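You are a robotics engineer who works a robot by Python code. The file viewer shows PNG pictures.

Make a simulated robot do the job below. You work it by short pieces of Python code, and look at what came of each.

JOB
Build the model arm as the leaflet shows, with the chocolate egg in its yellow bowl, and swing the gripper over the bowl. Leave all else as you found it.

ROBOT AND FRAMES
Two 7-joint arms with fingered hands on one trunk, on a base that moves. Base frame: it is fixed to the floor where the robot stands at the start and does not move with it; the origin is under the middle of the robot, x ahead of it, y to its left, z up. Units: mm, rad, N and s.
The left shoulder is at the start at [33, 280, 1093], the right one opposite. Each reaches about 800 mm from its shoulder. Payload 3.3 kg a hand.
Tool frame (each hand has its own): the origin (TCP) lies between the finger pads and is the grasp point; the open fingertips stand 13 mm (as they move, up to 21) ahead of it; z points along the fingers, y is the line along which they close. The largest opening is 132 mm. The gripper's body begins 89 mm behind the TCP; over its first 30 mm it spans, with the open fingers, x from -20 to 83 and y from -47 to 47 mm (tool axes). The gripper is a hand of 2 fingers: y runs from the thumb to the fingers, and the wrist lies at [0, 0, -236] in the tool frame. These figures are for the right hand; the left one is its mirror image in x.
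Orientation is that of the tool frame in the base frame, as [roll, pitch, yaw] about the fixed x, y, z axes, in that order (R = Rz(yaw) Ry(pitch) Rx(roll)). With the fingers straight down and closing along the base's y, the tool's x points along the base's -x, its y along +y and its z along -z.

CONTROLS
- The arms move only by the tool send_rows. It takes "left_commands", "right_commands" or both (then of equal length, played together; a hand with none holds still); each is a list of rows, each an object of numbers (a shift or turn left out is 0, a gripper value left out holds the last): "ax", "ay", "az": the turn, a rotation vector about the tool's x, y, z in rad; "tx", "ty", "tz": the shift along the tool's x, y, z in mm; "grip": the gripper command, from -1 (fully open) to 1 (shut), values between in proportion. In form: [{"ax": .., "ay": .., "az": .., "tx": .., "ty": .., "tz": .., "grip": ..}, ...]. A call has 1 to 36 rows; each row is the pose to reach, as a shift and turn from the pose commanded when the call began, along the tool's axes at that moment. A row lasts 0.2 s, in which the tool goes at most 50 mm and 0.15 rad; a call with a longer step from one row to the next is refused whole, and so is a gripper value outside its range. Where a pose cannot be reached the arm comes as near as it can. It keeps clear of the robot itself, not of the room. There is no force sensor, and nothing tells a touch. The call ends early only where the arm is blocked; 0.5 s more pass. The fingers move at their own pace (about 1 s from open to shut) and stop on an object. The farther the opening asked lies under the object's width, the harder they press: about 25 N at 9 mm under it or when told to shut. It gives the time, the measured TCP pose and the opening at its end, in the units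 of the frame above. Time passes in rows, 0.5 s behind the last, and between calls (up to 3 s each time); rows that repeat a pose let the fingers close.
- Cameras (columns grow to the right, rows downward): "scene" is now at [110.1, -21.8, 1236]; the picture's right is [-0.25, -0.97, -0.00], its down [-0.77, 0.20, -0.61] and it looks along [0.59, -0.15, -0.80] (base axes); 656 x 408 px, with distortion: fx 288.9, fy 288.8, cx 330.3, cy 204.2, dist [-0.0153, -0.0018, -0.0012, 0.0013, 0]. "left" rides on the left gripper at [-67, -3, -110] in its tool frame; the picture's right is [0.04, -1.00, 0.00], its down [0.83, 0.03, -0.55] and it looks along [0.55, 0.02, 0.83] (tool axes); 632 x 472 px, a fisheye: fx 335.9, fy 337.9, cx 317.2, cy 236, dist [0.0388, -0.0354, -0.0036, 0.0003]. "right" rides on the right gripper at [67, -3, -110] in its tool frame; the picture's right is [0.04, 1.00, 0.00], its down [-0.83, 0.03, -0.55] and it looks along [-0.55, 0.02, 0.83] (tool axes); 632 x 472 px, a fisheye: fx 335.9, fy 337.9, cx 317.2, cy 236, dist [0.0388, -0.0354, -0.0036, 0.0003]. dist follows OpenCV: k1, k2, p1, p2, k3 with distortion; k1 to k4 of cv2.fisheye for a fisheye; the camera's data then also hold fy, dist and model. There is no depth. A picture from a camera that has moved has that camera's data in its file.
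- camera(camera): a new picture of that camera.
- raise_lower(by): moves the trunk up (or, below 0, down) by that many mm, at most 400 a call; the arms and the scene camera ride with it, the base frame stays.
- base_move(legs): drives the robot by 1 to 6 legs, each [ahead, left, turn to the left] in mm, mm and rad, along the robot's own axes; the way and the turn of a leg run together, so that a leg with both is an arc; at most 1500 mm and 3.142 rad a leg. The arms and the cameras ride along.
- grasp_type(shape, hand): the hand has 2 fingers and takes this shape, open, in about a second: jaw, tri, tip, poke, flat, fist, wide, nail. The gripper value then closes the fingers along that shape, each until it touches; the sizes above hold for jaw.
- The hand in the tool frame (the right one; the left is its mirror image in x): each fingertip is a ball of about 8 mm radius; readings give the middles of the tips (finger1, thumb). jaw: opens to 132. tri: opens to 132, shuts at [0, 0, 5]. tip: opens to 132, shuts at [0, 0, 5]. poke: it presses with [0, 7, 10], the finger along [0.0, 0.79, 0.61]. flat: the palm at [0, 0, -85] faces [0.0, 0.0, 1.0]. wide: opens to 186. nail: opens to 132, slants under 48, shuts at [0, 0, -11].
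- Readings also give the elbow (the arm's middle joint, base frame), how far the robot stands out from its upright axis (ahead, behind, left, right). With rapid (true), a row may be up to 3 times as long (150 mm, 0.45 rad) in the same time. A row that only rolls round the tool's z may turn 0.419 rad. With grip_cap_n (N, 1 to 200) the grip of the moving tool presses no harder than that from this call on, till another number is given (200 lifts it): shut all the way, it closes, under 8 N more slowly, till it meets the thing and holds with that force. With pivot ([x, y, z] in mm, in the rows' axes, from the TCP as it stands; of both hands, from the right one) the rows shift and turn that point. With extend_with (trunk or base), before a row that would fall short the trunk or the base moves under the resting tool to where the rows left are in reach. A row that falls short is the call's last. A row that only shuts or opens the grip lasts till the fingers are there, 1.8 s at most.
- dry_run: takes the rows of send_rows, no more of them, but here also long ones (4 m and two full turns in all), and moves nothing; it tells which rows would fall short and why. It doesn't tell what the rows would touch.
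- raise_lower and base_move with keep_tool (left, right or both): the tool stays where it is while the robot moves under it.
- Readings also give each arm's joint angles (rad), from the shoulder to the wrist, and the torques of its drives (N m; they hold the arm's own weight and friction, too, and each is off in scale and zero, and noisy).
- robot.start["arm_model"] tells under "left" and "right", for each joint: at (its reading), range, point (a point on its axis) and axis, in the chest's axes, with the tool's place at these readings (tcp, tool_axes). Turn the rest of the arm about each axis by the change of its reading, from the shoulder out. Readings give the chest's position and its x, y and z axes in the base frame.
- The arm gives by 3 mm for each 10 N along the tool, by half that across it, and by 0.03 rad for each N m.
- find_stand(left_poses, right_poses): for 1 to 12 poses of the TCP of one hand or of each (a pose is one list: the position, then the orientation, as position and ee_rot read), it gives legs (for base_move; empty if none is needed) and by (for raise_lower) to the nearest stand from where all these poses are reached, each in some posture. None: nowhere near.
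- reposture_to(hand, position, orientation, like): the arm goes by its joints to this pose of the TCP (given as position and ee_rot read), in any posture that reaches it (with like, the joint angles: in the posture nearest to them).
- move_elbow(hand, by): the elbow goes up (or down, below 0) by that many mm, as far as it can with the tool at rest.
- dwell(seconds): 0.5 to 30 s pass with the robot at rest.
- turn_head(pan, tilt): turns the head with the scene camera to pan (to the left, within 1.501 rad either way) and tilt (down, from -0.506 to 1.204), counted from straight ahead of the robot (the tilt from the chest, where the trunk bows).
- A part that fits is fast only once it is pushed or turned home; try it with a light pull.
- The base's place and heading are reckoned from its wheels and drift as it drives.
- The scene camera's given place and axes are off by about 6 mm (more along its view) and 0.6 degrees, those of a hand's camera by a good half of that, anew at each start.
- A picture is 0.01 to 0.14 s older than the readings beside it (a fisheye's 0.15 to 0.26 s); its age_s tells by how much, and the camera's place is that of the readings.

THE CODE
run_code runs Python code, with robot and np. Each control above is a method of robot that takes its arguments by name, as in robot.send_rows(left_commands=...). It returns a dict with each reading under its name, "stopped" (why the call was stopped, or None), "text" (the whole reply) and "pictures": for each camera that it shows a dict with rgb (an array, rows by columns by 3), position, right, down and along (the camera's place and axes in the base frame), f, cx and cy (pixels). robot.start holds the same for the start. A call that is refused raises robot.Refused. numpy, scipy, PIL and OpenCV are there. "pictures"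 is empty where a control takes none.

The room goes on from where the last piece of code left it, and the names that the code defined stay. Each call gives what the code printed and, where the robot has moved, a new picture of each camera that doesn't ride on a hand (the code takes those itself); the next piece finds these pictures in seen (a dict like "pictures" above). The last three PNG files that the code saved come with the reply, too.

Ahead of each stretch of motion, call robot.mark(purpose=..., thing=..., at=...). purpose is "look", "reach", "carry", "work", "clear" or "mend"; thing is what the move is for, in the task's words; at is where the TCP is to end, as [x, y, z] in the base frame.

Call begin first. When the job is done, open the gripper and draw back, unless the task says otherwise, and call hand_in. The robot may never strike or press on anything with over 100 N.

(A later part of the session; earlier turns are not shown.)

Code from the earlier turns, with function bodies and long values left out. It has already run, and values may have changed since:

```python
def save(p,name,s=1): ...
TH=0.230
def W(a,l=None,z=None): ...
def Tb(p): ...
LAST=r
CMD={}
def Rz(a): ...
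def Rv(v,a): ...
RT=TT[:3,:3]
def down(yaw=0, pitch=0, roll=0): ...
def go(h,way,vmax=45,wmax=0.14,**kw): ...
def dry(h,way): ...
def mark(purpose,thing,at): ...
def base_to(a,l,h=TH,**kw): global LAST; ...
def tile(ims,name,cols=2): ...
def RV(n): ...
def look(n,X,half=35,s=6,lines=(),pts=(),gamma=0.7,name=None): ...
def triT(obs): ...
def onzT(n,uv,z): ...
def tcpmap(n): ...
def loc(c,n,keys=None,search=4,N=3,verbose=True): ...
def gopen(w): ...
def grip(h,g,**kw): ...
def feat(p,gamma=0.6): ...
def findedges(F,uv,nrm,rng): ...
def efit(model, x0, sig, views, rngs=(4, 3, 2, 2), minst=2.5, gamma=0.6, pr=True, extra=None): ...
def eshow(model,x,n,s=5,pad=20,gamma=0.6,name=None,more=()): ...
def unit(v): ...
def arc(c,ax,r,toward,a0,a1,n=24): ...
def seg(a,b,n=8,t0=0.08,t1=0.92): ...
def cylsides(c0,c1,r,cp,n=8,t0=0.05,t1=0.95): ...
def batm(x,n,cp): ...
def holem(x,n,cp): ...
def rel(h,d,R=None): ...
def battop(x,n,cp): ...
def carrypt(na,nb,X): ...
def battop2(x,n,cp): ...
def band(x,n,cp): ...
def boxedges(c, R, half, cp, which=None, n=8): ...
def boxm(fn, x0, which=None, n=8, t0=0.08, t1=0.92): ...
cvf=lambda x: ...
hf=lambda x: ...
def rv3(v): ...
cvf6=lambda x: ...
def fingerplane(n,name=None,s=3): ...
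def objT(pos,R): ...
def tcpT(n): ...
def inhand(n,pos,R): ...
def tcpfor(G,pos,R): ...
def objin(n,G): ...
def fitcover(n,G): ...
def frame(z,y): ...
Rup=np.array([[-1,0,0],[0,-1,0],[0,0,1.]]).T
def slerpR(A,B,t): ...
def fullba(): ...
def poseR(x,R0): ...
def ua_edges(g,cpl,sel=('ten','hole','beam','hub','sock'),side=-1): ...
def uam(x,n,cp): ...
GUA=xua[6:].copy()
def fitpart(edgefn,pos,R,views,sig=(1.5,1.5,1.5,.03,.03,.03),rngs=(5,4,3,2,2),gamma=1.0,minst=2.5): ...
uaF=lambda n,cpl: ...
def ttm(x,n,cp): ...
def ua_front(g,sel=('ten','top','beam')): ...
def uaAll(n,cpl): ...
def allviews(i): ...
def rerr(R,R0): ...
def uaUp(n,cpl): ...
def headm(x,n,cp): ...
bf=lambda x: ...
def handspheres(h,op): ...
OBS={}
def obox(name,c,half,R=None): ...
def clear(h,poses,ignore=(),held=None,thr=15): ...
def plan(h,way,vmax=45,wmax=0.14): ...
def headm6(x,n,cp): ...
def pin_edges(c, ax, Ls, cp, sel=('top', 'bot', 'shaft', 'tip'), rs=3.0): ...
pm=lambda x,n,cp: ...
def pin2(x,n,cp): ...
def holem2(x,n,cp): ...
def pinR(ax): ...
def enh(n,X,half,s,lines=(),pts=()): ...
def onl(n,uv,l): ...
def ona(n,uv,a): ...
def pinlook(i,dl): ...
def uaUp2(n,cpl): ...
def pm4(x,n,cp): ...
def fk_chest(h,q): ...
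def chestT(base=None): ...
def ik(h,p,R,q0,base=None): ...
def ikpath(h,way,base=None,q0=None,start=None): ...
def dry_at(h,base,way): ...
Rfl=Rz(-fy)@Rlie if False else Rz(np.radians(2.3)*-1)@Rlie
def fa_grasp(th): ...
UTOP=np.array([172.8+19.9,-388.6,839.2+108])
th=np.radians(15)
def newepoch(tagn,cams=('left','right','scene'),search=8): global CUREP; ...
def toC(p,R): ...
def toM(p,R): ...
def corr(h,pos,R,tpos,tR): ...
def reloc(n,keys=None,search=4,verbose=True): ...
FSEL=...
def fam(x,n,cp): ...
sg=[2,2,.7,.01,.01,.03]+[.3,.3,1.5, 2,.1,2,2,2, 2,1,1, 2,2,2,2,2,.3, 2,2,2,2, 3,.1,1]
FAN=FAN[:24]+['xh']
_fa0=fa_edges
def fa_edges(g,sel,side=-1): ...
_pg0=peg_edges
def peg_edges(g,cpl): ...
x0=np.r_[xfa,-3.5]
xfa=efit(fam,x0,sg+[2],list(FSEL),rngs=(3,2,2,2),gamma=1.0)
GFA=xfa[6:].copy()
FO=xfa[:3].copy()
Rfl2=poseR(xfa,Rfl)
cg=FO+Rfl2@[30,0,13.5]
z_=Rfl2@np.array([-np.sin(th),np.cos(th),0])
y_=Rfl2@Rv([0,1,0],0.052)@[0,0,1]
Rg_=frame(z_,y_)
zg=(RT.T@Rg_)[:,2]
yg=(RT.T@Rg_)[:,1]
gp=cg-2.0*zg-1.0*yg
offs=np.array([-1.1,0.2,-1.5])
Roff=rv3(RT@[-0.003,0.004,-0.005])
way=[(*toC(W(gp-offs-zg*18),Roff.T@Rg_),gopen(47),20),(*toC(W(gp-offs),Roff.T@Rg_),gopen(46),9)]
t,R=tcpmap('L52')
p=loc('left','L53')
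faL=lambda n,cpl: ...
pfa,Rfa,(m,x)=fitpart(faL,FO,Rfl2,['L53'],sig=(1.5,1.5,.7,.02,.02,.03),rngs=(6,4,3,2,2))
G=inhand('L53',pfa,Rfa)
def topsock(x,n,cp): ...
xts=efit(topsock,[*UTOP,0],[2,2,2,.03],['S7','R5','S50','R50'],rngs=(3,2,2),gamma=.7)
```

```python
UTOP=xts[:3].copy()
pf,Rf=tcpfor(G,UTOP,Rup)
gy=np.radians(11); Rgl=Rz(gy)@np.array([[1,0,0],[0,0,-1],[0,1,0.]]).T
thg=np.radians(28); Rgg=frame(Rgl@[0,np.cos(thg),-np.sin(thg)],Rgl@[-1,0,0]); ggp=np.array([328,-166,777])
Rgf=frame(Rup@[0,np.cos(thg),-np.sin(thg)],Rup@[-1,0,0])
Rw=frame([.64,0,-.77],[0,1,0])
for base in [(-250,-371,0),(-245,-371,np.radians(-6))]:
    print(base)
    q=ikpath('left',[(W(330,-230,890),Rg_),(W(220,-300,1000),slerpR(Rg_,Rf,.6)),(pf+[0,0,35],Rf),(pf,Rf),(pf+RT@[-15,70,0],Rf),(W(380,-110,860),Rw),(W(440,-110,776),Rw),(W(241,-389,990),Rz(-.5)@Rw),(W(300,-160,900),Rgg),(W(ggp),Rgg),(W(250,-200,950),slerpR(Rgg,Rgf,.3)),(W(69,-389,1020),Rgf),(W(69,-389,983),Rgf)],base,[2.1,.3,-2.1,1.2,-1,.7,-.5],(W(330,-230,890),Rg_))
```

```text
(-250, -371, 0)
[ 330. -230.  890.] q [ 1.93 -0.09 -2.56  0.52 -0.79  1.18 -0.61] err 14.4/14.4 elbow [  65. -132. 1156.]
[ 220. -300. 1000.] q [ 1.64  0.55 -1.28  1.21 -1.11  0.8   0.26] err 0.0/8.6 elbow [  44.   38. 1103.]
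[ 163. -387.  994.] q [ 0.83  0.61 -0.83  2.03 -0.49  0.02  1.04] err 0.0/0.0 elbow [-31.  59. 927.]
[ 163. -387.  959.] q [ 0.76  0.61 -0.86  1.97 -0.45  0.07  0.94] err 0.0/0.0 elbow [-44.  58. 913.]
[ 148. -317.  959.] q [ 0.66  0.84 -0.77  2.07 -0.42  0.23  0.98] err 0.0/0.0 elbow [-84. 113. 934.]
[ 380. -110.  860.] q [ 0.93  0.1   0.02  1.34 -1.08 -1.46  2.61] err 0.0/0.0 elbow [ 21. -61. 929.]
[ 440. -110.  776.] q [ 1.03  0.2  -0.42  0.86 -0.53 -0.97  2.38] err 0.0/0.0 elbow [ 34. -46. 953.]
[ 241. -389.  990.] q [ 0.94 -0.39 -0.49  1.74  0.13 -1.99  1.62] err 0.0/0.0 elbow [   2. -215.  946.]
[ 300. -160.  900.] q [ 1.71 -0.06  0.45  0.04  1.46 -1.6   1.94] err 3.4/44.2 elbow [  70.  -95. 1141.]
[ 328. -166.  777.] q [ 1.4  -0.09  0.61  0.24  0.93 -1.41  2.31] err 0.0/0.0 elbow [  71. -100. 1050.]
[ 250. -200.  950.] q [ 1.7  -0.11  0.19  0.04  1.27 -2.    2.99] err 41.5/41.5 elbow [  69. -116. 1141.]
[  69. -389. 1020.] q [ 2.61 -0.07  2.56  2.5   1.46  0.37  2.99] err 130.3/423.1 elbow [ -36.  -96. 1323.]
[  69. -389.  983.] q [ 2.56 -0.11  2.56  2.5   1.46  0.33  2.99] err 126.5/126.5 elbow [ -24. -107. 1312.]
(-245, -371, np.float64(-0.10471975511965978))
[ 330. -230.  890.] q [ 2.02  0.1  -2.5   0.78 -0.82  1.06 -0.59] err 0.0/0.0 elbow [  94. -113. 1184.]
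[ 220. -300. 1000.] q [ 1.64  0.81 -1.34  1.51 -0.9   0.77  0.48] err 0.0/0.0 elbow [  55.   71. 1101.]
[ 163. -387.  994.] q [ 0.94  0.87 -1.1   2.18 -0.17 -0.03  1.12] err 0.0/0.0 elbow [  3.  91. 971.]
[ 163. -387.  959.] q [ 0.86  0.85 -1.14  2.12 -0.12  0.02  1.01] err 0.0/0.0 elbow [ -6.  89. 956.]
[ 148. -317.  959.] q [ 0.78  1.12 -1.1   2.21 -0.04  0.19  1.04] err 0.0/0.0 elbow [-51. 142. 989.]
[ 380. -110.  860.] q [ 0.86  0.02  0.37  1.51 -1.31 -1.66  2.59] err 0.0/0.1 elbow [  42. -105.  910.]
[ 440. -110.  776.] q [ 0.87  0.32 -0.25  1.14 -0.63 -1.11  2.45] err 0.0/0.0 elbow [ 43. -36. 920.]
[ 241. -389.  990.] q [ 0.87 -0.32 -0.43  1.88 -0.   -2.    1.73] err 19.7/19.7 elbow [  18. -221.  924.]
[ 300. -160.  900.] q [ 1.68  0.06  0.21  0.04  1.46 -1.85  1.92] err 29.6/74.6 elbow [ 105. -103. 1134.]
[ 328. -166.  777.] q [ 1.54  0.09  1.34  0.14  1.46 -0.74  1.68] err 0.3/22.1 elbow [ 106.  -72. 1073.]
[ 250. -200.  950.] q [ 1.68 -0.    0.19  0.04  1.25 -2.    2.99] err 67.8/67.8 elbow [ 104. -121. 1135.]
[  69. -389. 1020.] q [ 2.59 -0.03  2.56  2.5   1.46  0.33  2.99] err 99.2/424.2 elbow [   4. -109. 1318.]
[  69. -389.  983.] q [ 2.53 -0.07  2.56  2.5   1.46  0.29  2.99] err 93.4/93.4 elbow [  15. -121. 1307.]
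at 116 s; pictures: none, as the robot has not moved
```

```python
qn=[2.1,.5,-2.1,1.3,-1.1,.6,-.5]
for base in [(-245,-371,np.radians(-6)),(-235,-371,np.radians(-3))]:
    print(base)
    ikpath('left',[(W(300,-150,850),Rgg),(W(ggp),Rgg),(W(250,-190,950),slerpR(Rgg,Rgf,.3)),(W(69,-389,1020),Rgf),(W(69,-389,983),Rgf),(W(69,-320,1020),Rgf),(W(122,-38,850),down(np.pi/2)),(W(122,-38,785),down(np.pi/2)),(W(52,-389,1050),down(np.pi/2,0,-.6))],base,qn,(W(300,-150,850),Rgg))
    Rw2=frame([.5,-.5,-.707],[.707,.707,0])
    ikpath('left',[(W(380,-110,860),Rw),(W(440,-110,776),Rw),(W(380,-150,900),Rw),(W(241,-389,1010),Rw2),(W(241,-389,975),Rw2)],base,[1.9,.6,-2.2,1.9,-1,-.7,-1.6],(W(380,-110,860),Rw))
```

```text
(-245, -371, np.float64(-0.10471975511965978))
[ 300. -150.  850.] q [ 1.93  0.69 -2.06  1.26 -0.92  0.6  -0.54] err 0.0/0.0 elbow [  65.   46. 1152.]
[ 328. -166.  777.] q [ 1.73  0.54 -2.1   0.99 -0.77  0.64 -0.58] err 0.0/0.0 elbow [  90.    4. 1105.]
[ 250. -190.  950.] q [ 2.04  0.51 -1.97  1.   -1.39  0.97  0.08] err 0.0/0.0 elbow [  75.   -2. 1190.]
[  69. -389. 1020.] q [ 1.03  0.44 -0.38  2.15 -1.46  0.1   2.99] err 45.8/45.8 elbow [ 62.  -8. 964.]
[  69. -389.  983.] q [ 0.92  0.44 -0.37  2.23 -1.46  0.02  2.99] err 30.0/30.0 elbow [ 46.  -6. 938.]
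[  69. -320. 1020.] q [ 0.96  0.67 -0.22  2.24 -1.46  0.33  2.99] err 37.7/37.7 elbow [ 32.  58. 971.]
[122. -38. 850.] q [ 0.38  1.04 -1.01  2.5   1.46 -2.    2.99] err 140.3/186.2 elbow [-93. 134. 939.]
[122. -38. 785.] q [ 0.32  1.   -1.    2.48  1.46 -2.    2.99] err 106.2/121.4 elbow [-101.  129.  928.]
[  52. -389. 1050.] q [ 0.4  -0.36 -0.64  2.23  1.07 -2.    2.99] err 211.6/211.6 elbow [ -87. -227.  851.]
[ 380. -110.  860.] q [ 2.01  0.64 -2.19  1.61 -0.83 -0.32 -2.11] err 0.0/0.0 elbow [  66.   34. 1171.]
[ 440. -110.  776.] q [ 1.74  0.47 -2.24  1.15 -0.58 -0.21 -2.27] err 0.0/0.0 elbow [  96.  -13. 1106.]
[ 380. -150.  900.] q [ 2.08  0.53 -2.14  1.59 -0.94 -0.26 -2.  ] err 0.0/0.0 elbow [  71.    4. 1195.]
[ 241. -389. 1010.] q [ 2.28  0.37 -1.87  1.91 -0.83 -0.08 -2.18] err 0.0/0.0 elbow [  53.  -41. 1257.]
[ 241. -389.  975.] q [ 2.21  0.36 -1.9   1.94 -0.79 -0.18 -2.2 ] err 0.0/0.0 elbow [  64.  -43. 1239.]
(-235, -371, np.float64(-0.05235987755982989))
[ 300. -150.  850.] q [ 1.92  0.62 -2.05  1.23 -0.91  0.62 -0.54] err 0.0/0.0 elbow [  63.   43. 1152.]
[ 328. -166.  777.] q [ 1.72  0.46 -2.11  0.95 -0.77  0.66 -0.58] err 0.0/0.0 elbow [  88.    0. 1104.]
[ 250. -190.  950.] q [ 2.03  0.43 -1.98  0.95 -1.39  1.    0.06] err 0.0/0.0 elbow [  74.   -8. 1191.]
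[  69. -389. 1020.] q [ 1.06  0.38 -0.42  2.13 -1.46  0.1   2.99] err 43.4/43.4 elbow [ 60.  -8. 967.]
[  69. -389.  983.] q [ 0.95  0.39 -0.42  2.21 -1.46  0.01  2.99] err 27.8/27.8 elbow [ 44.  -7. 940.]
[  69. -320. 1020.] q [ 1.    0.62 -0.27  2.22 -1.46  0.32  2.99] err 35.8/35.8 elbow [ 30.  57. 973.]
[122. -38. 850.] q [ 0.47  1.02 -1.1   2.5   1.46 -2.    2.99] err 141.0/187.9 elbow [-96. 136. 939.]
[122. -38. 785.] q [ 0.42  0.98 -1.1   2.46  1.46 -2.    2.99] err 107.7/122.6 elbow [-102.  129.  926.]
[  52. -389. 1050.] q [ 0.42 -0.39 -0.69  2.19  1.09 -2.    2.99] err 209.6/210.3 elbow [ -83. -227.  857.]
[ 380. -110.  860.] q [ 2.    0.57 -2.17  1.59 -0.82 -0.31 -2.11] err 0.0/0.0 elbow [  64.   32. 1171.]
[ 440. -110.  776.] q [ 1.73  0.4  -2.23  1.12 -0.58 -0.19 -2.27] err 0.0/0.0 elbow [  93.  -16. 1104.]
[ 380. -150.  900.] q [ 2.07  0.46 -2.12  1.57 -0.93 -0.24 -2.  ] err 0.0/0.0 elbow [  69.    2. 1195.]
[ 241. -389. 1010.] q [ 2.27  0.31 -1.85  1.88 -0.81 -0.07 -2.19] err 0.0/0.0 elbow [  49.  -42. 1257.]
[ 241. -389.  975.] q [ 2.2   0.31 -1.89  1.92 -0.77 -0.17 -2.2 ] err 0.0/0.0 elbow [  60.  -44. 1240.]
at 116 s; pictures: none, as the robot has not moved
```

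```python
mark('carry','forearm',pf)
pc=Tb(CMD['left'][0]);Rc=CMD['left'][1]
way=[(W(pc+[-1,0,22]),Rc,1,11),(W(pc+[-25,3,70]),Rc,1,28),(W(290,-232,905),Rc,1,42),(W(275,-232,912),Rc,1,20)]
go('left',way)
base_to(-245,-371,TH+np.radians(-6),keep_tool='left')
newepoch('54')
pp,Rq=objin('L54',G)
pfa,Rfa,(m,x)=fitpart(faL,pp,Rq,['L54'],sig=(1.5,1.5,1.5,.03,.03,.03),rngs=(6,4,3,2,2))
G2=inhand('L54',pfa,Rfa); print(G[:3,3],G2[:3,3],rerr(G2[:3,:3],G[:3,:3]))
save(RV('L54'),'a.png',2); save(RV('R54'),'b.png',2)
```

```text
stopped: None t 119.1
left pos(T) [ 272.9  -232.44  912.4 ] err(T) [-2.1  -0.44  0.4 ] roterr [-0.001, 0.007, -0.002] open 21.7 q [2.225, 0.883, -1.937, 1.962, -1.25, 0.433, -0.225]
base None [-249.59 -372.92    0.  ] 0.126
epoch 4 [1.0405, -0.4447, 0.0006] {'L54': 163, 'R54': 166, 'S54': 531} [array([ 0.11,  1.1 , -0.72]), array([ 0.25, -0.32, -0.3 ]), array([-0.64, -0.14, -0.02])]
fit [283.843, -263.994, 910.357, 0.016, -0.011, 0.004] +- [0.131, 0.231, 0.27, 0.002, 0.01, 0.001] rms 0.54 used 104/109
[ 27.44 -12.92   9.38] [ 27.35 -13.     9.58] [0.0101, -0.0175, -0.0016]
at 121 s; pictures: scene, a.png, b.png
```

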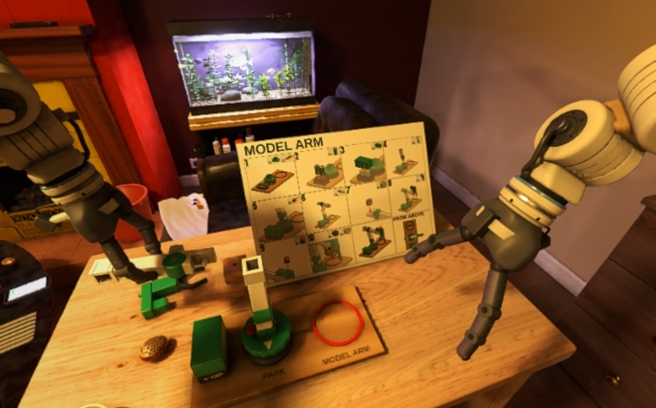

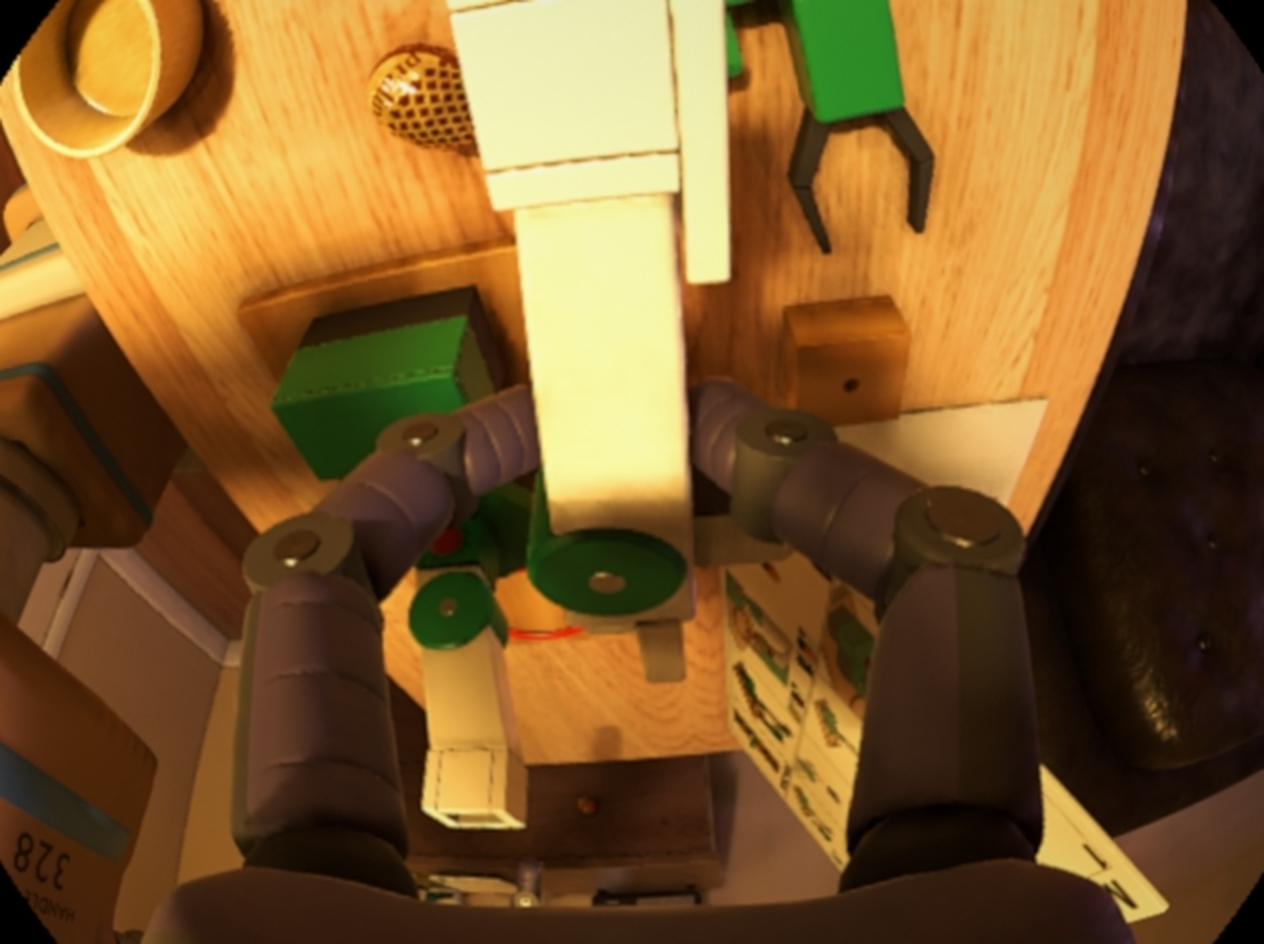

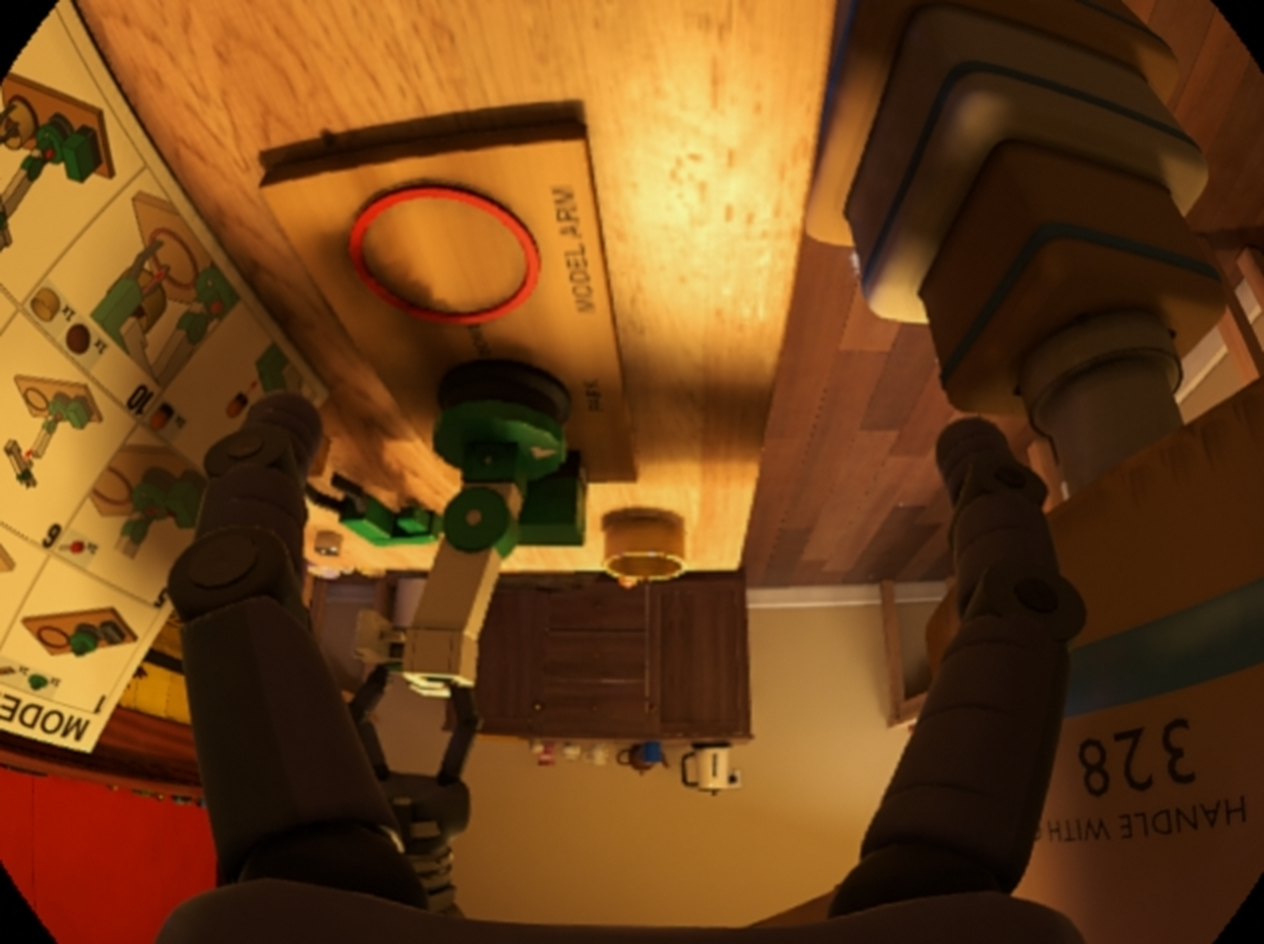

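```python
G=G2
del OBS['forearm']; obox('gripper',(340,-212,775),(52,64,14)); obox('topsock',(192.8,-388.85,935.5),(16,14,12)); obox('upper',(183,-388.8,885),(15.3,12,42),Rv([0,1,0],0.23))
def heldS(G,pts): return np.array([[*(G@[*q[:3],1])[:3],q[3],4] for q in pts])
faS=heldS(G,[(x,0,13,15) for x in range(-50,111,16)]+[(0,0,-14,10)])
ph,Rh=tcpfor(G,UTOP+[0,0,34.5],Rup); ph,Rh=toC(ph,Rh)
Rc=CMD['left'][1]
way=[(W(245,-245,965),slerpR(Rc,Rh,.35),1),(W(190,-300,1012),slerpR(Rc,Rh,.8),1),(ph+RT@[0,18,16],Rh,1,30),(ph+RT@[0,0,8],Rh,1,14),(ph,Rh,1,8)]
clear('left',plan('left',way),held=(22,faS),thr=25)
rr=dry('left',way)
if 'every row' in rr['text']:
    go('left',way)
    vs=allviews(55); save(RV(vs[0]),'a.png',2)
    pp,Rq=objin(vs[0],G); print(pp-UTOP,rerr(Rq,Rup))
    tile([look(vs[1],UTOP+[-25,0,40],100,3.5,gamma=.6),look(vs[2],UTOP+[-25,0,40],80,4.4,gamma=.7)],'b.png')
```

```text
rows 20 {'upper': (23.9, 19, 'finger'), 'topsock': (10.3, 19, 'finger')}
every row is in reach
left fingertips at the last pose, as now bent (base frame): [[540.0, -612.0, 1014.0], [541.0, -610.0, 977.0]]
stopped: None t 126.6
left pos(T) [ 162.41 -387.63  991.3 ] err(T) [ 0.21 -0.96 -2.07] roterr [0.003, -0.002, -0.001] open 22.4 q [0.77, 0.815, -0.89, 2.199, -0.29, -0.058, 1.059]
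L55 matches 118 d [-1.84  0.43  1.9 ] [-0.0013, 0.0008, 0.0018]
  tcp map [ 162.93 -390.02  993.63] minus cmd [-0.23 -2.78  0.26] rot [0.0041, -0.0039, 0.0004]
[-0.19 -2.73 34.87] [0.0041, -0.0039, 0.0004]
at 127 s; pictures: scene, a.png, b.png
```

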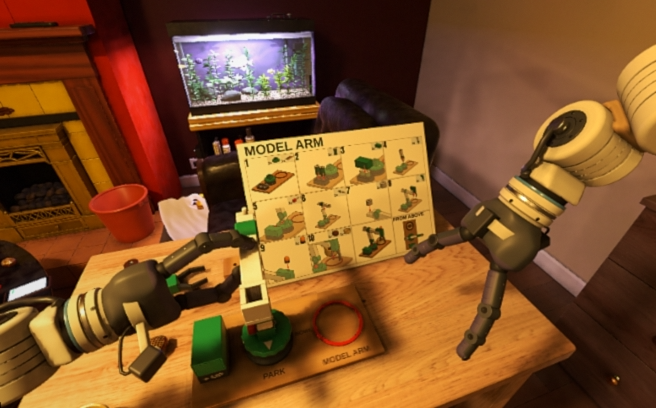

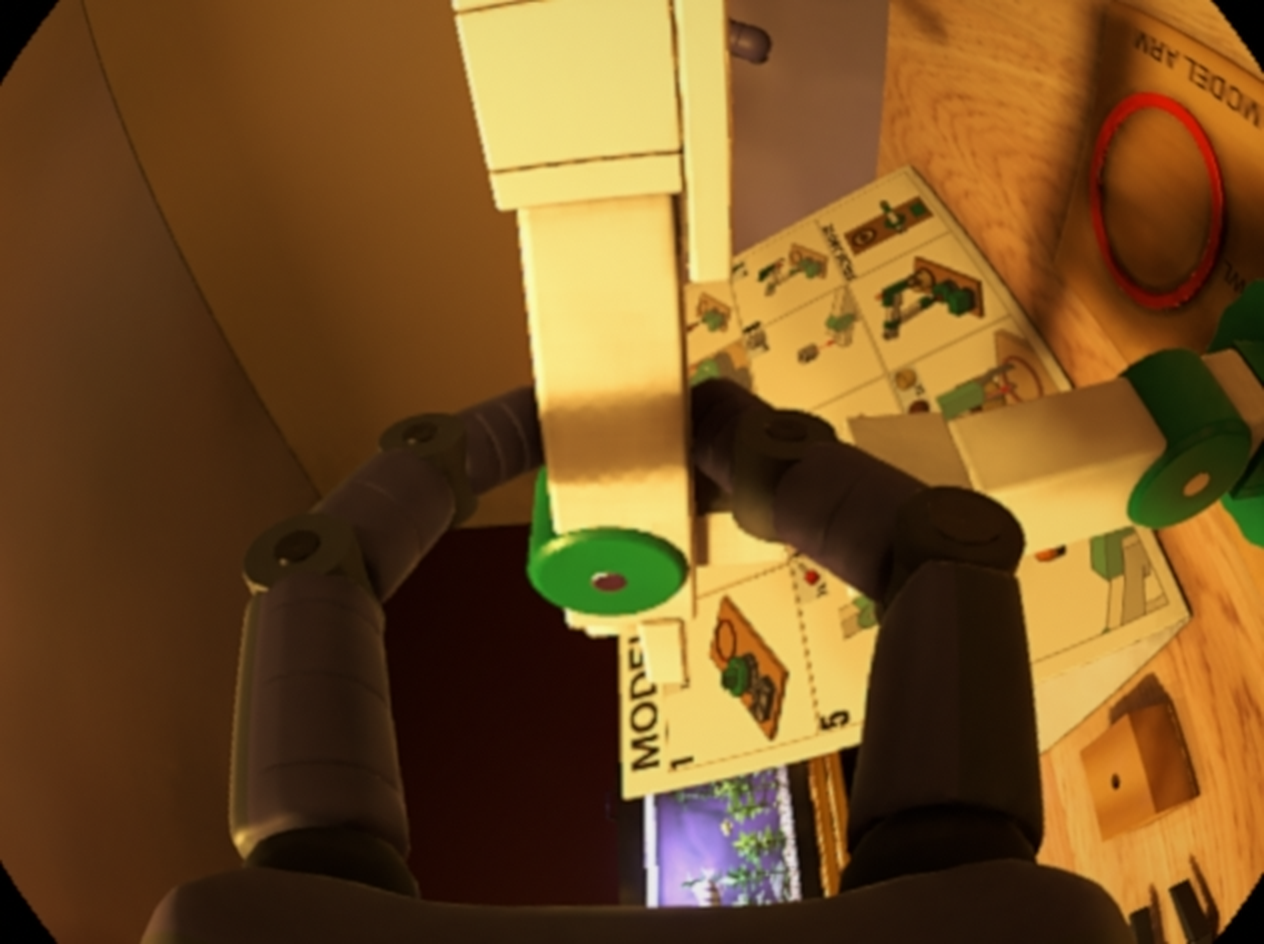

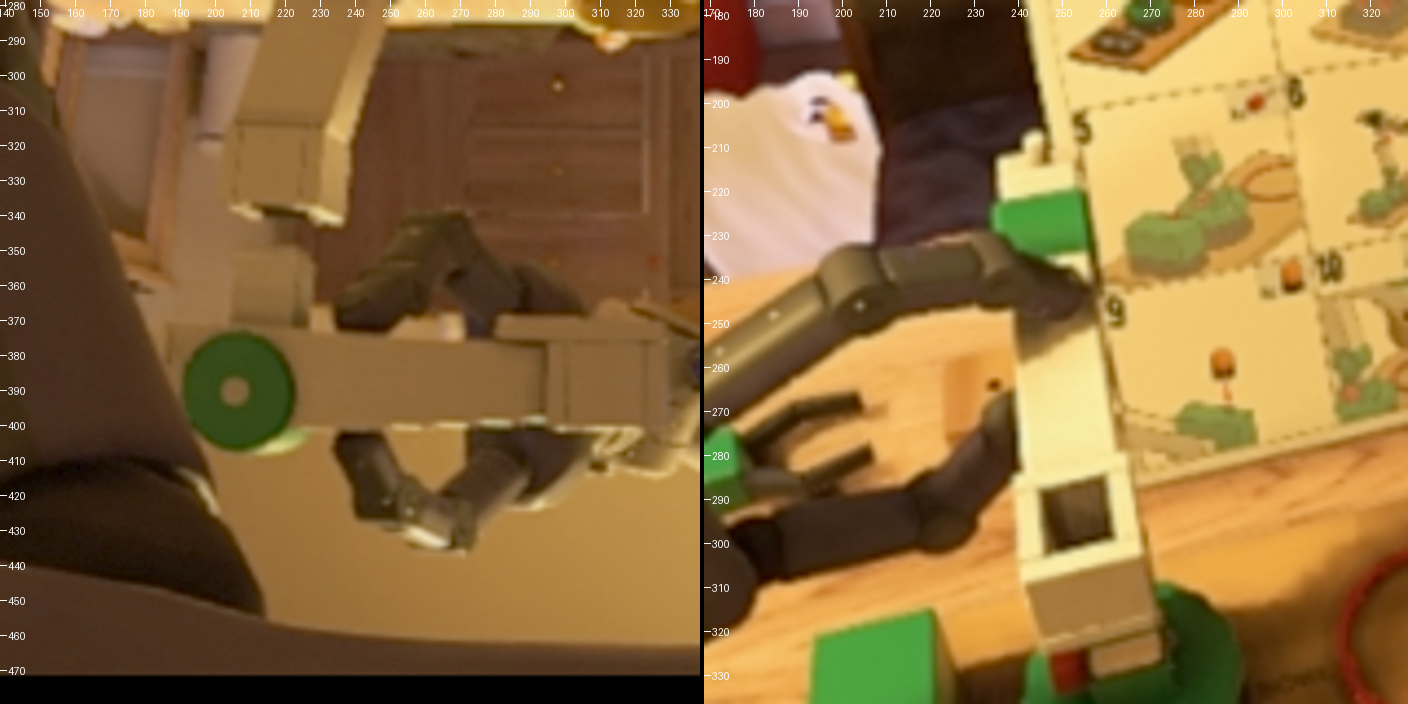

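```python
g=dict(zip(FAN,GFA))
def fa_top(sel=('sock','beam','hub')):
    o=[];xc=(g['xs0']+g['xs1'])/2;zs=g['zs'];top=lambda x:g['hf']+(g['hr']-g['hf'])*(g['xf']-x)/(g['xf']+g['xr'])
    if 'sock' in sel:
        for w,t in((31.8,27.8),(20.6,16.3)):
            o+=[seg([xc-w/2,k*t/2,zs],[xc+w/2,k*t/2,zs],8) for k in(1,-1)]+[seg([xc+k*w/2,-t/2,zs],[xc+k*w/2,t/2,zs],8) for k in(1,-1)]
        o=o[:3]+o[4:]
    if 'beam' in sel: o+=[seg([50,k*g['tb']/2,top(50)],[80,k*g['tb']/2,top(80)],8) for k in(1,-1)]
    if 'hub' in sel: o+=[arc([g['xh'],k*g['th']/2,g['zh']],[0,1,0],g['rh']-.5,[0,0,1],-10,40,6) for k in(1,-1)]
    if 'rear' in sel: o+=[seg([-17,k*g['tb']/2,top(-17)],[-g['xr'],k*g['tb']/2,g['hr']],5) for k in(1,-1)]
    return o
UAP=np.array([172.8,-388.8,839.4])
def ua_side(n,cpl):
    wt,tt,lt,zh,rh,wb,tb,s,zhub,rhub,thub,z0,z1,ws,ts,wi=GUA;xs=-s*z0
    if n[0]=='R': return ua_edges(GUA,cpl,('beam','hub','sock'),side=1)
    if n[0]=='L': return [seg([wb/2-s*42,k*tb/2,42],[wb/2-s*80,k*tb/2,80],10) for k in(1,-1)]+[seg([xs+ws/2,ts/2,z0],[xs+ws/2,ts/2,z1],8)]+ua_edges(GUA,cpl,('hub',))[1:2]+[arc([-s*zhub,-thub/2+.5,zhub],[0,1,0],rhub,[-1,0,0],-100,100,16)]
    return []
def jointfit(edgefn,pos,R,views,reffn,refpos,refR,sig=(1.5,1.5,1.5,.02,.02,.02),rngs=(4,3,2,2),gamma=.7,vs=.6,minst=2.0):
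    def m(x,n,cp):
        i=views.index(n);d=x[6+3*i:9+3*i]
        return [x[:3]+d+e@poseR(x,R).T for e in edgefn(n,(cp-pos)@R)]+[refpos+d+e@refR.T for e in reffn(n,(cp-refpos)@refR)]
    x=efit(m,[*pos,0,0,0]+[0]*(3*len(views)),list(sig)+[vs]*(3*len(views)),views,rngs=rngs,gamma=gamma,minst=minst)
    return x[:3].copy(),poseR(x,R),(m,x)
FTEN=True
def faAll(n,cpl):
    if n[0]=='L': return fa_edges(GFA,('beam','rear','hub','sock','tab'))
    if n[0]=='R': return fa_edges(GFA,(('ten','tenend') if FTEN else ())+('beamf','hub','rivet','sock','sockend'),side=1)
    return fa_top(('sock','beam','hub','rear'))
print(UAP+Rup@[-GUA[7]*GUA[11],0,GUA[12]],UTOP)
pfa,Rfa,(m,x)=jointfit(faAll,pp,Rq,vs,ua_side,UAP,Rup); print(pfa-UTOP,rerr(Rfa,Rup),'tip',pfa+Rfa@[0,0,-24]-UTOP)
tile([eshow(m,x,n,None,10,gamma=.7) for n in vs],'a.png',3)
```

```text
[ 192.75 -388.8   947.41] [ 192.8  -388.84  947.55]
fit [192.633, -391.731, 983.152, -0.009, 0.001, 0.005, 0.123, -0.015, -1.072, -0.612, -0.1, 0.043, -0.156, 1.207, 0.026] +- [0.156, 0.21, 0.214, 0.007, 0.001, 0.002, 0.205, 0.173, 0.227, 0.191, 0.432, 0.208, 0.413, 0.236, 0.482] rms 0.62 used 432/462
[-0.16 -2.89 35.6 ] [-0.0045, -0.0028, 0.0056] tip [-0.1 -3.  11.6]
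at 127 s; pictures: a.png
```

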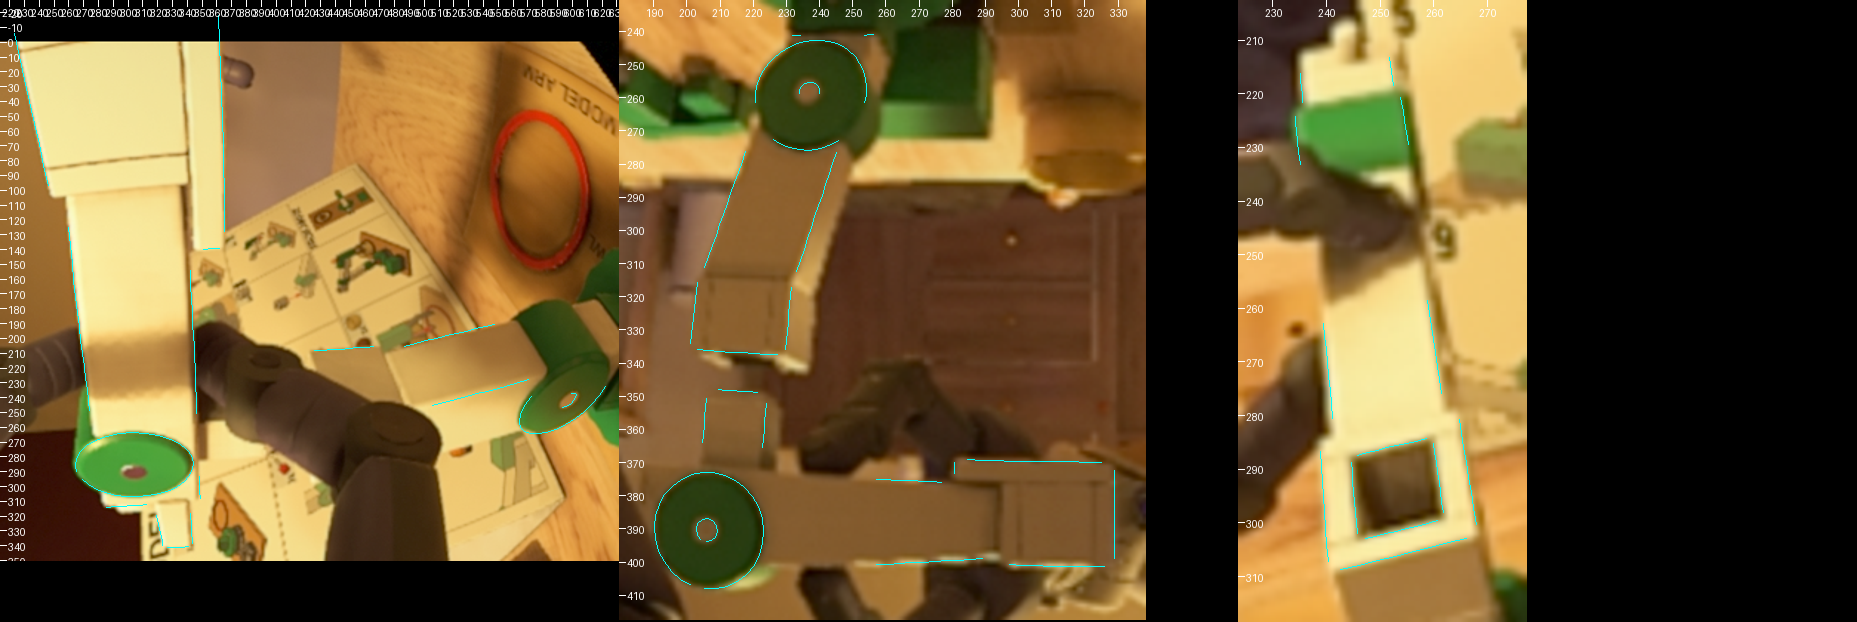

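```python
pc1,Rc1=corr('left',pfa+[0,0.6,0],Rfa,UTOP+[0,0,27],Rup)
go('left',[(pc1,Rc1,1,4)])
vs=allviews(56)
pp,Rq=objin(vs[0],G); print(pp-UTOP,rerr(Rq,Rup))
pfa,Rfa,(m,x)=jointfit(faAll,pp,Rq,vs,ua_side,UAP,Rup); print(pfa-UTOP,rerr(Rfa,Rup),'tip',pfa+Rfa@[0,0,-24]-UTOP)
tile([look(vs[1],UTOP+[0,0,10],35,9,gamma=.6),look(vs[0],UTOP+[0,0,10],90,3.5,gamma=.6)],'a.png')
```

```text
stopped: None t 127.7
left pos(T) [ 162.16 -384.29  983.9 ] err(T) [-0.25 -0.02 -0.96] roterr [-0.001, -0.002, -0.001] open 22.4 q [0.752, 0.822, -0.894, 2.183, -0.283, -0.03, 1.04]
L56 matches 103 d [-0.62  0.56  2.47] [-0.0011, -0.0013, 0.0022]
  tcp map [ 163.72 -385.99  986.57] minus cmd [ 0.35 -1.16  1.71] rot [0.0007, -0.0027, -0.001]
[ 0.55  1.11 27.69] [0.0052, 0.0001, -0.0066]
fit [193.639, -388.755, 974.96, -0.003, 0.001, 0.005, 0.071, 0.732, -0.083, -0.593, 0.001, -0.134, -0.226, 0.655, -0.045] +- [0.15, 0.201, 0.206, 0.007, 0.001, 0.002, 0.194, 0.172, 0.215, 0.195, 0.441, 0.209, 0.407, 0.232, 0.485] rms 0.60 used 431/462
[ 0.84  0.09 27.41] [0.002, 0.0012, -0.0016] tip [0.82 0.14 3.41]
at 128 s; pictures: scene, a.png
```

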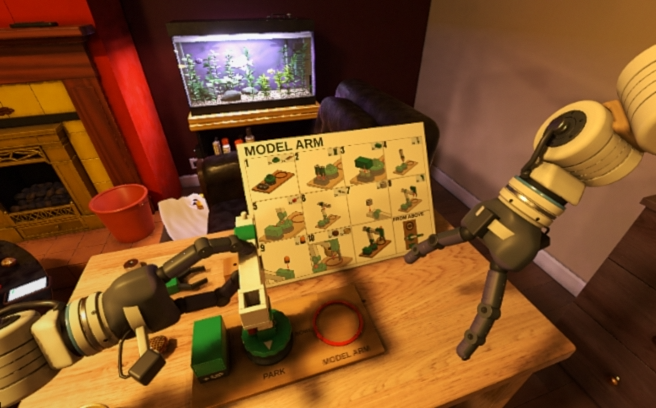

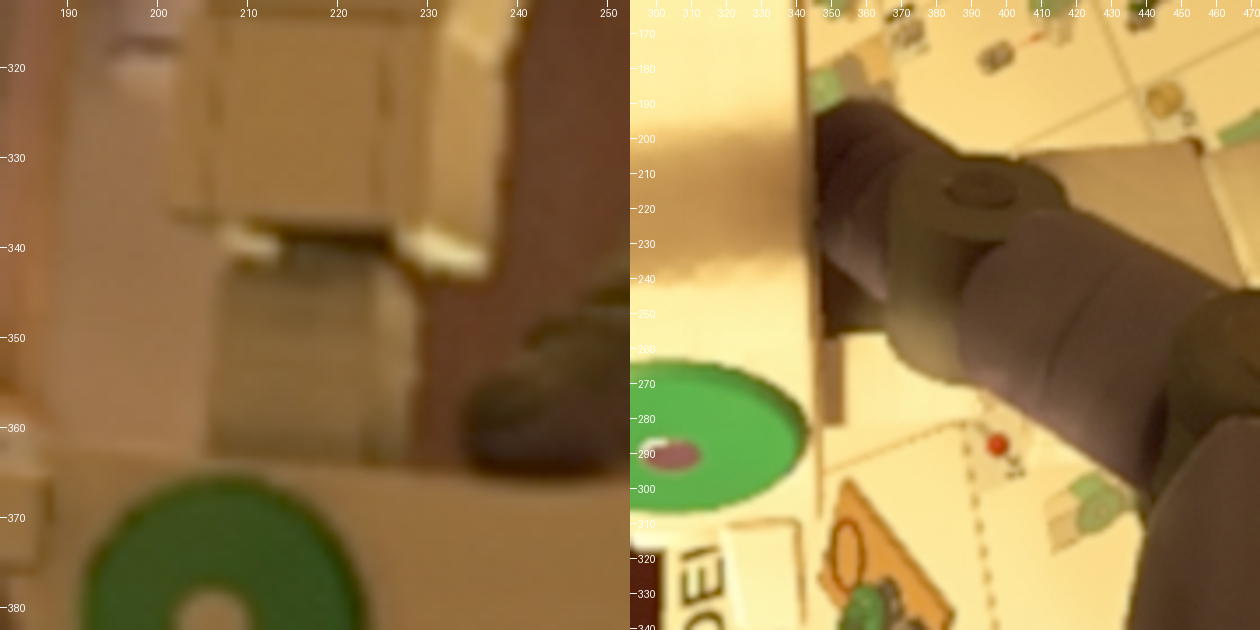

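```python
mark('work','forearm',CMD['left'][0]-[0,0,27])
go('left',[rel('left',[-0.7,-0.4,-1.5])+(1,2),rel('left',[-0.7,-0.4,-10])+(1,2)]); print(LAST['left_joint torques'])
vs=allviews(57); FTEN=False
pp,Rq=objin(vs[0],G)
pfa,Rfa,(m,x)=jointfit(faAll,pp,Rq,vs,ua_side,UAP,Rup); print(pfa-UTOP,rerr(Rfa,Rup),'tip',pfa+Rfa@[0,0,-24]-UTOP)
tile([look(vs[1],UTOP+[0,0,10],35,9,gamma=.6),look(vs[0],UTOP+[0,0,10],90,3.5,gamma=.6)],'a.png')
```

```text
stopped: None t 129.1
left pos(T) [ 161.41 -384.42  973.4 ] err(T) [-0.3   0.25 -1.46] roterr [-0.003, -0.002, -0.005] open 22.4 q [0.726, 0.82, -0.901, 2.166, -0.267, -0.01, 1.007]
[8.64, 2.94, 5.95, 1.23, 1.6, 0.18, 0.07]
L57 matches 147 d [-1.63  0.15  2.32] [-0.0008, 0.0009, 0.0017]
  tcp map [ 163.5  -386.44  977.62] minus cmd [ 0.83 -1.21  2.75] rot [0.0003, -0.0042, -0.0024]
fit [192.93, -389.347, 966.589, -0.005, -0.0, -0.013, 0.029, 0.625, -0.615, -0.705, 0.155, -0.142, -0.602, 0.806, -0.379] +- [0.162, 0.223, 0.195, 0.007, 0.001, 0.002, 0.198, 0.174, 0.212, 0.195, 0.432, 0.196, 0.402, 0.24, 0.491] rms 0.58 used 411/444
[ 0.13 -0.5  19.04] [-0.0004, -0.0017, -0.0214] tip [ 0.17 -0.51 -4.96]
at 129 s; pictures: scene, a.png
```

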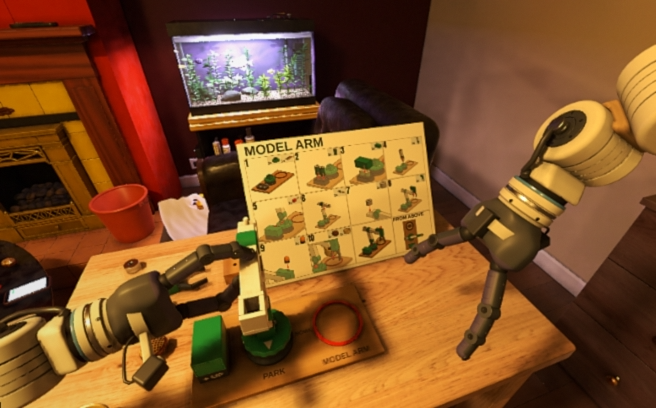

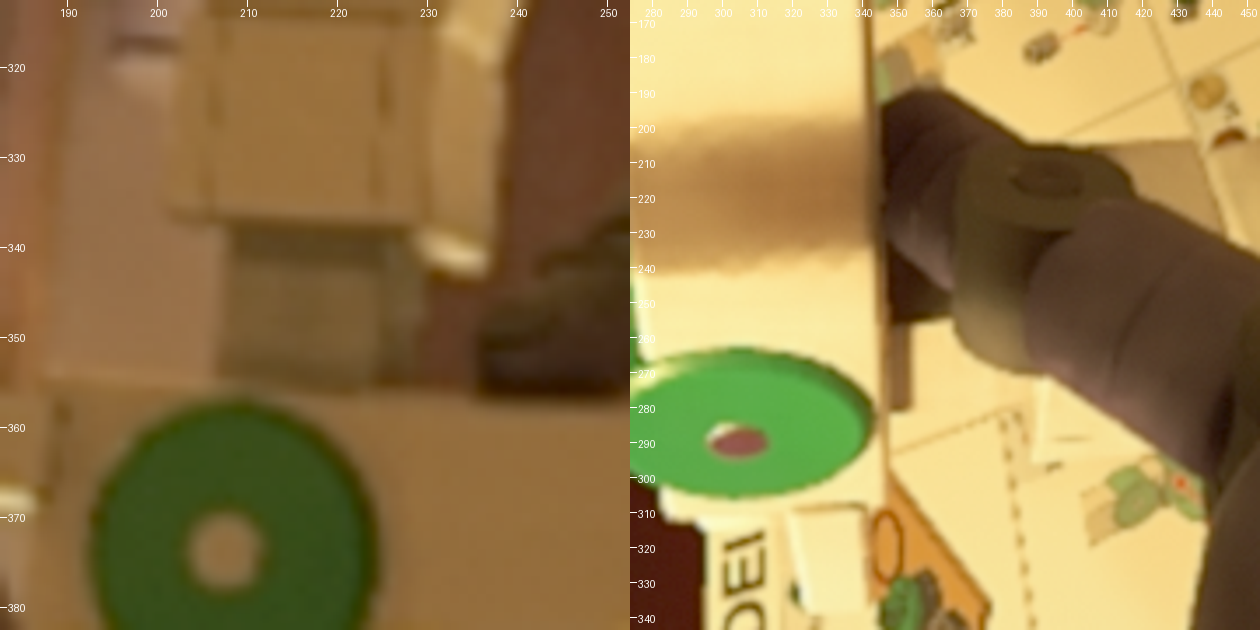

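```python
go('left',[rel('left',[0,-0.6,-3])+(1,2),rel('left',[0,-0.7,-19])+(1,3.3)]); print(LAST['left_joint torques'])
vs=allviews(58)
def faAll(n,cpl):
    if n[0]=='L': return fa_edges(GFA,('beam','rear','hub','sock','tab'))
    if n[0]=='R': return fa_edges(GFA,('beamf','hub','rivet','sock','sockend'),side=1)
    return fa_top(('sock','beam','hub','rear'))
def ua_side2(n,cpl):
    o=ua_side(n,cpl); return o[:-1] if n[0]=='R' else o
pp,Rq=objin(vs[0],G)
pfa,Rfa,(m,x)=jointfit(faAll,pp,Rq,vs,ua_side2,UAP,Rup); print(pfa-UTOP,rerr(Rfa,Rup))
tile([look(vs[1],UTOP+[0,0,5],35,9,gamma=.6),look(vs[0],UTOP+[0,0,10],90,3.5,gamma=.6)],'a.png')
```

```text
stopped: None t 130.9
left pos(T) [ 162.18 -384.19  956.9 ] err(T) [0.47 1.18 1.04] roterr [-0.006, -0.003, -0.004] open 22.4 q [0.686, 0.81, -0.916, 2.133, -0.243, 0.019, 0.949]
[6.98, 4.08, 4.07, 0.73, 0.34, -0.15, 0.1]
L58 matches 139 d [-1.97 -0.72  1.54] [0.002, 0.0015, 0.0039]
  tcp map [ 163.56 -386.87  960.21] minus cmd [ 0.88 -0.94  4.35] rot [-0.0026, -0.0044, -0.0027]
fit [193.068, -388.906, 949.535, 0.01, -0.002, 0.008, 0.056, 0.532, -0.767, -0.614, 0.566, -0.402, -0.471, 0.636, -0.185] +- [0.178, 0.236, 0.202, 0.008, 0.001, 0.002, 0.217, 0.183, 0.212, 0.213, 0.463, 0.232, 0.398, 0.248, 0.501] rms 0.60 used 406/436
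[ 0.27 -0.06  1.99] [0.0121, -0.0037, -0.0002]
at 131 s; pictures: scene, a.png
```

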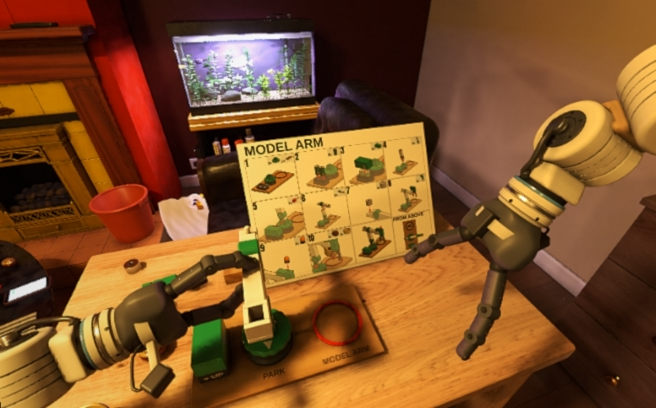

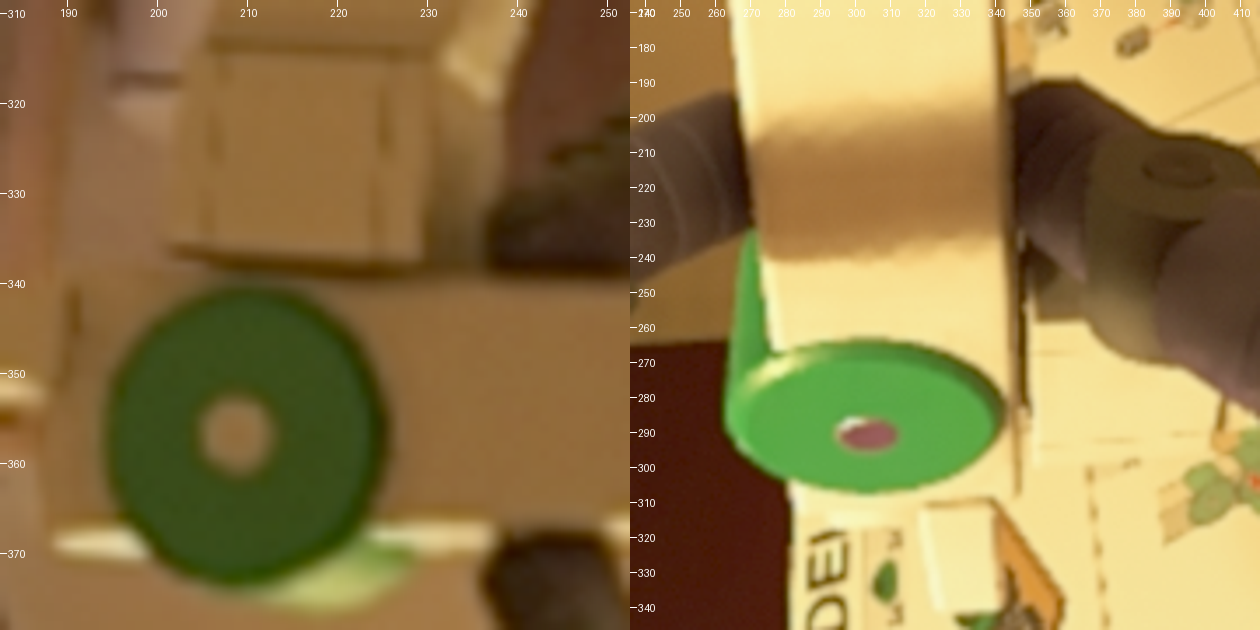

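```python
def force(h,t0,r=None):
    r=r or LAST;q=np.array(r[h+'_joint angles']);c,Rc_=chestT();J=np.zeros((3,7))
    for i in range(7):
        d=np.zeros(7);d[i]=1e-4;J[:,i]=RT.T@Rc_@(fk_chest(h,q+d)[0]-fk_chest(h,q)[0])/1e-4/1000
    F=np.linalg.lstsq(J.T,np.array(r[h+'_joint torques'])-t0,rcond=None)[0];print('force applied (a,l,z)',F.round(1));return F
tq0=np.array([8.64,2.94,5.95,1.23,1.6,0.18,0.07]);force('left',tq0)
go('left',[rel('left',[0,0,-4.5])+(1,1.5)]); force('left',tq0)
vs=allviews(59)
pfa,Rfa,(m,x)=jointfit(faAll,pfa,Rup,vs,ua_side2,UAP,Rup); print(pfa-UTOP,rerr(Rfa,Rup))
ims=[look(vs[1],UTOP+[0,0,5],35,8,gamma=.6),look(vs[0],UTOP+[0,0,10],70,4,gamma=.6)]
go('left',[rel('left',[0,0,9.5])+(1,3)]); force('left',tq0)
vs=allviews(60)
pfa,Rfa,(m,x)=jointfit(faAll,pfa,Rup,vs,ua_side2,UAP,Rup); print(pfa-UTOP,rerr(Rfa,Rup))
ims+=[look(vs[1],UTOP+[0,0,5],35,8,gamma=.6),look(vs[0],UTOP+[0,0,10],70,4,gamma=.6)]
tile(ims,'a.png')
```

```text
force applied (a,l,z) [-2.  2. -4.]
stopped: None t 131.7
left pos(T) [ 160.94 -385.13  955.9 ] err(T) [-0.77  0.24  4.54] roterr [-0.011, -0.006, -0.003] open 22.6 q [0.679, 0.806, -0.916, 2.128, -0.236, 0.026, 0.939]
force applied (a,l,z) [-2.3  2.1 -9.4]
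L59 matches 146 d [-1.33 -0.47  2.56] [-0.0008, 0.0017, 0.0023]
  tcp map [ 163.15 -387.11  958.73] minus cmd [ 0.48 -1.18  7.37] rot [-0.0073, -0.009, -0.0019]
fit [192.444, -388.983, 948.764, 0.02, 0.004, -0.0, -0.134, 0.774, -0.212, -0.676, 0.397, -0.436, -0.305, 0.918, 0.003] +- [0.183, 0.242, 0.222, 0.008, 0.001, 0.002, 0.264, 0.21, 0.237, 0.209, 0.46, 0.237, 0.401, 0.262, 0.502] rms 0.62 used 378/436
[-0.35 -0.14  1.22] [0.0203, 0.0044, -0.0003]
stopped: None t 133.0
left pos(T) [ 160.47 -384.51  960.6 ] err(T) [-1.24  0.86 -0.26] roterr [0.003, 0.0, -0.002] open 21.9 q [0.695, 0.812, -0.911, 2.145, -0.255, 0.003, 0.965]
force applied (a,l,z) [-1.7  2.5  5.7]
L60 matches 143 d [0.19 0.48 2.1 ] [-0.0005, 0.0005, 0.0024]
  tcp map [ 163.29 -387.08  960.96] minus cmd [ 0.61 -1.15  0.1 ] rot [0.0041, -0.002, -0.0009]
fit [192.867, -388.826, 948.912, 0.013, 0.0, -0.0, -0.147, 0.358, -0.802, -0.649, 0.36, -0.403, -0.11, 0.533, 0.099] +- [0.175, 0.229, 0.2, 0.008, 0.001, 0.002, 0.218, 0.177, 0.21, 0.207, 0.46, 0.232, 0.396, 0.246, 0.501] rms 0.61 used 405/436
[0.07 0.02 1.36] [0.0131, 0.0003, -0.0]
at 133 s; pictures: scene, a.png
```

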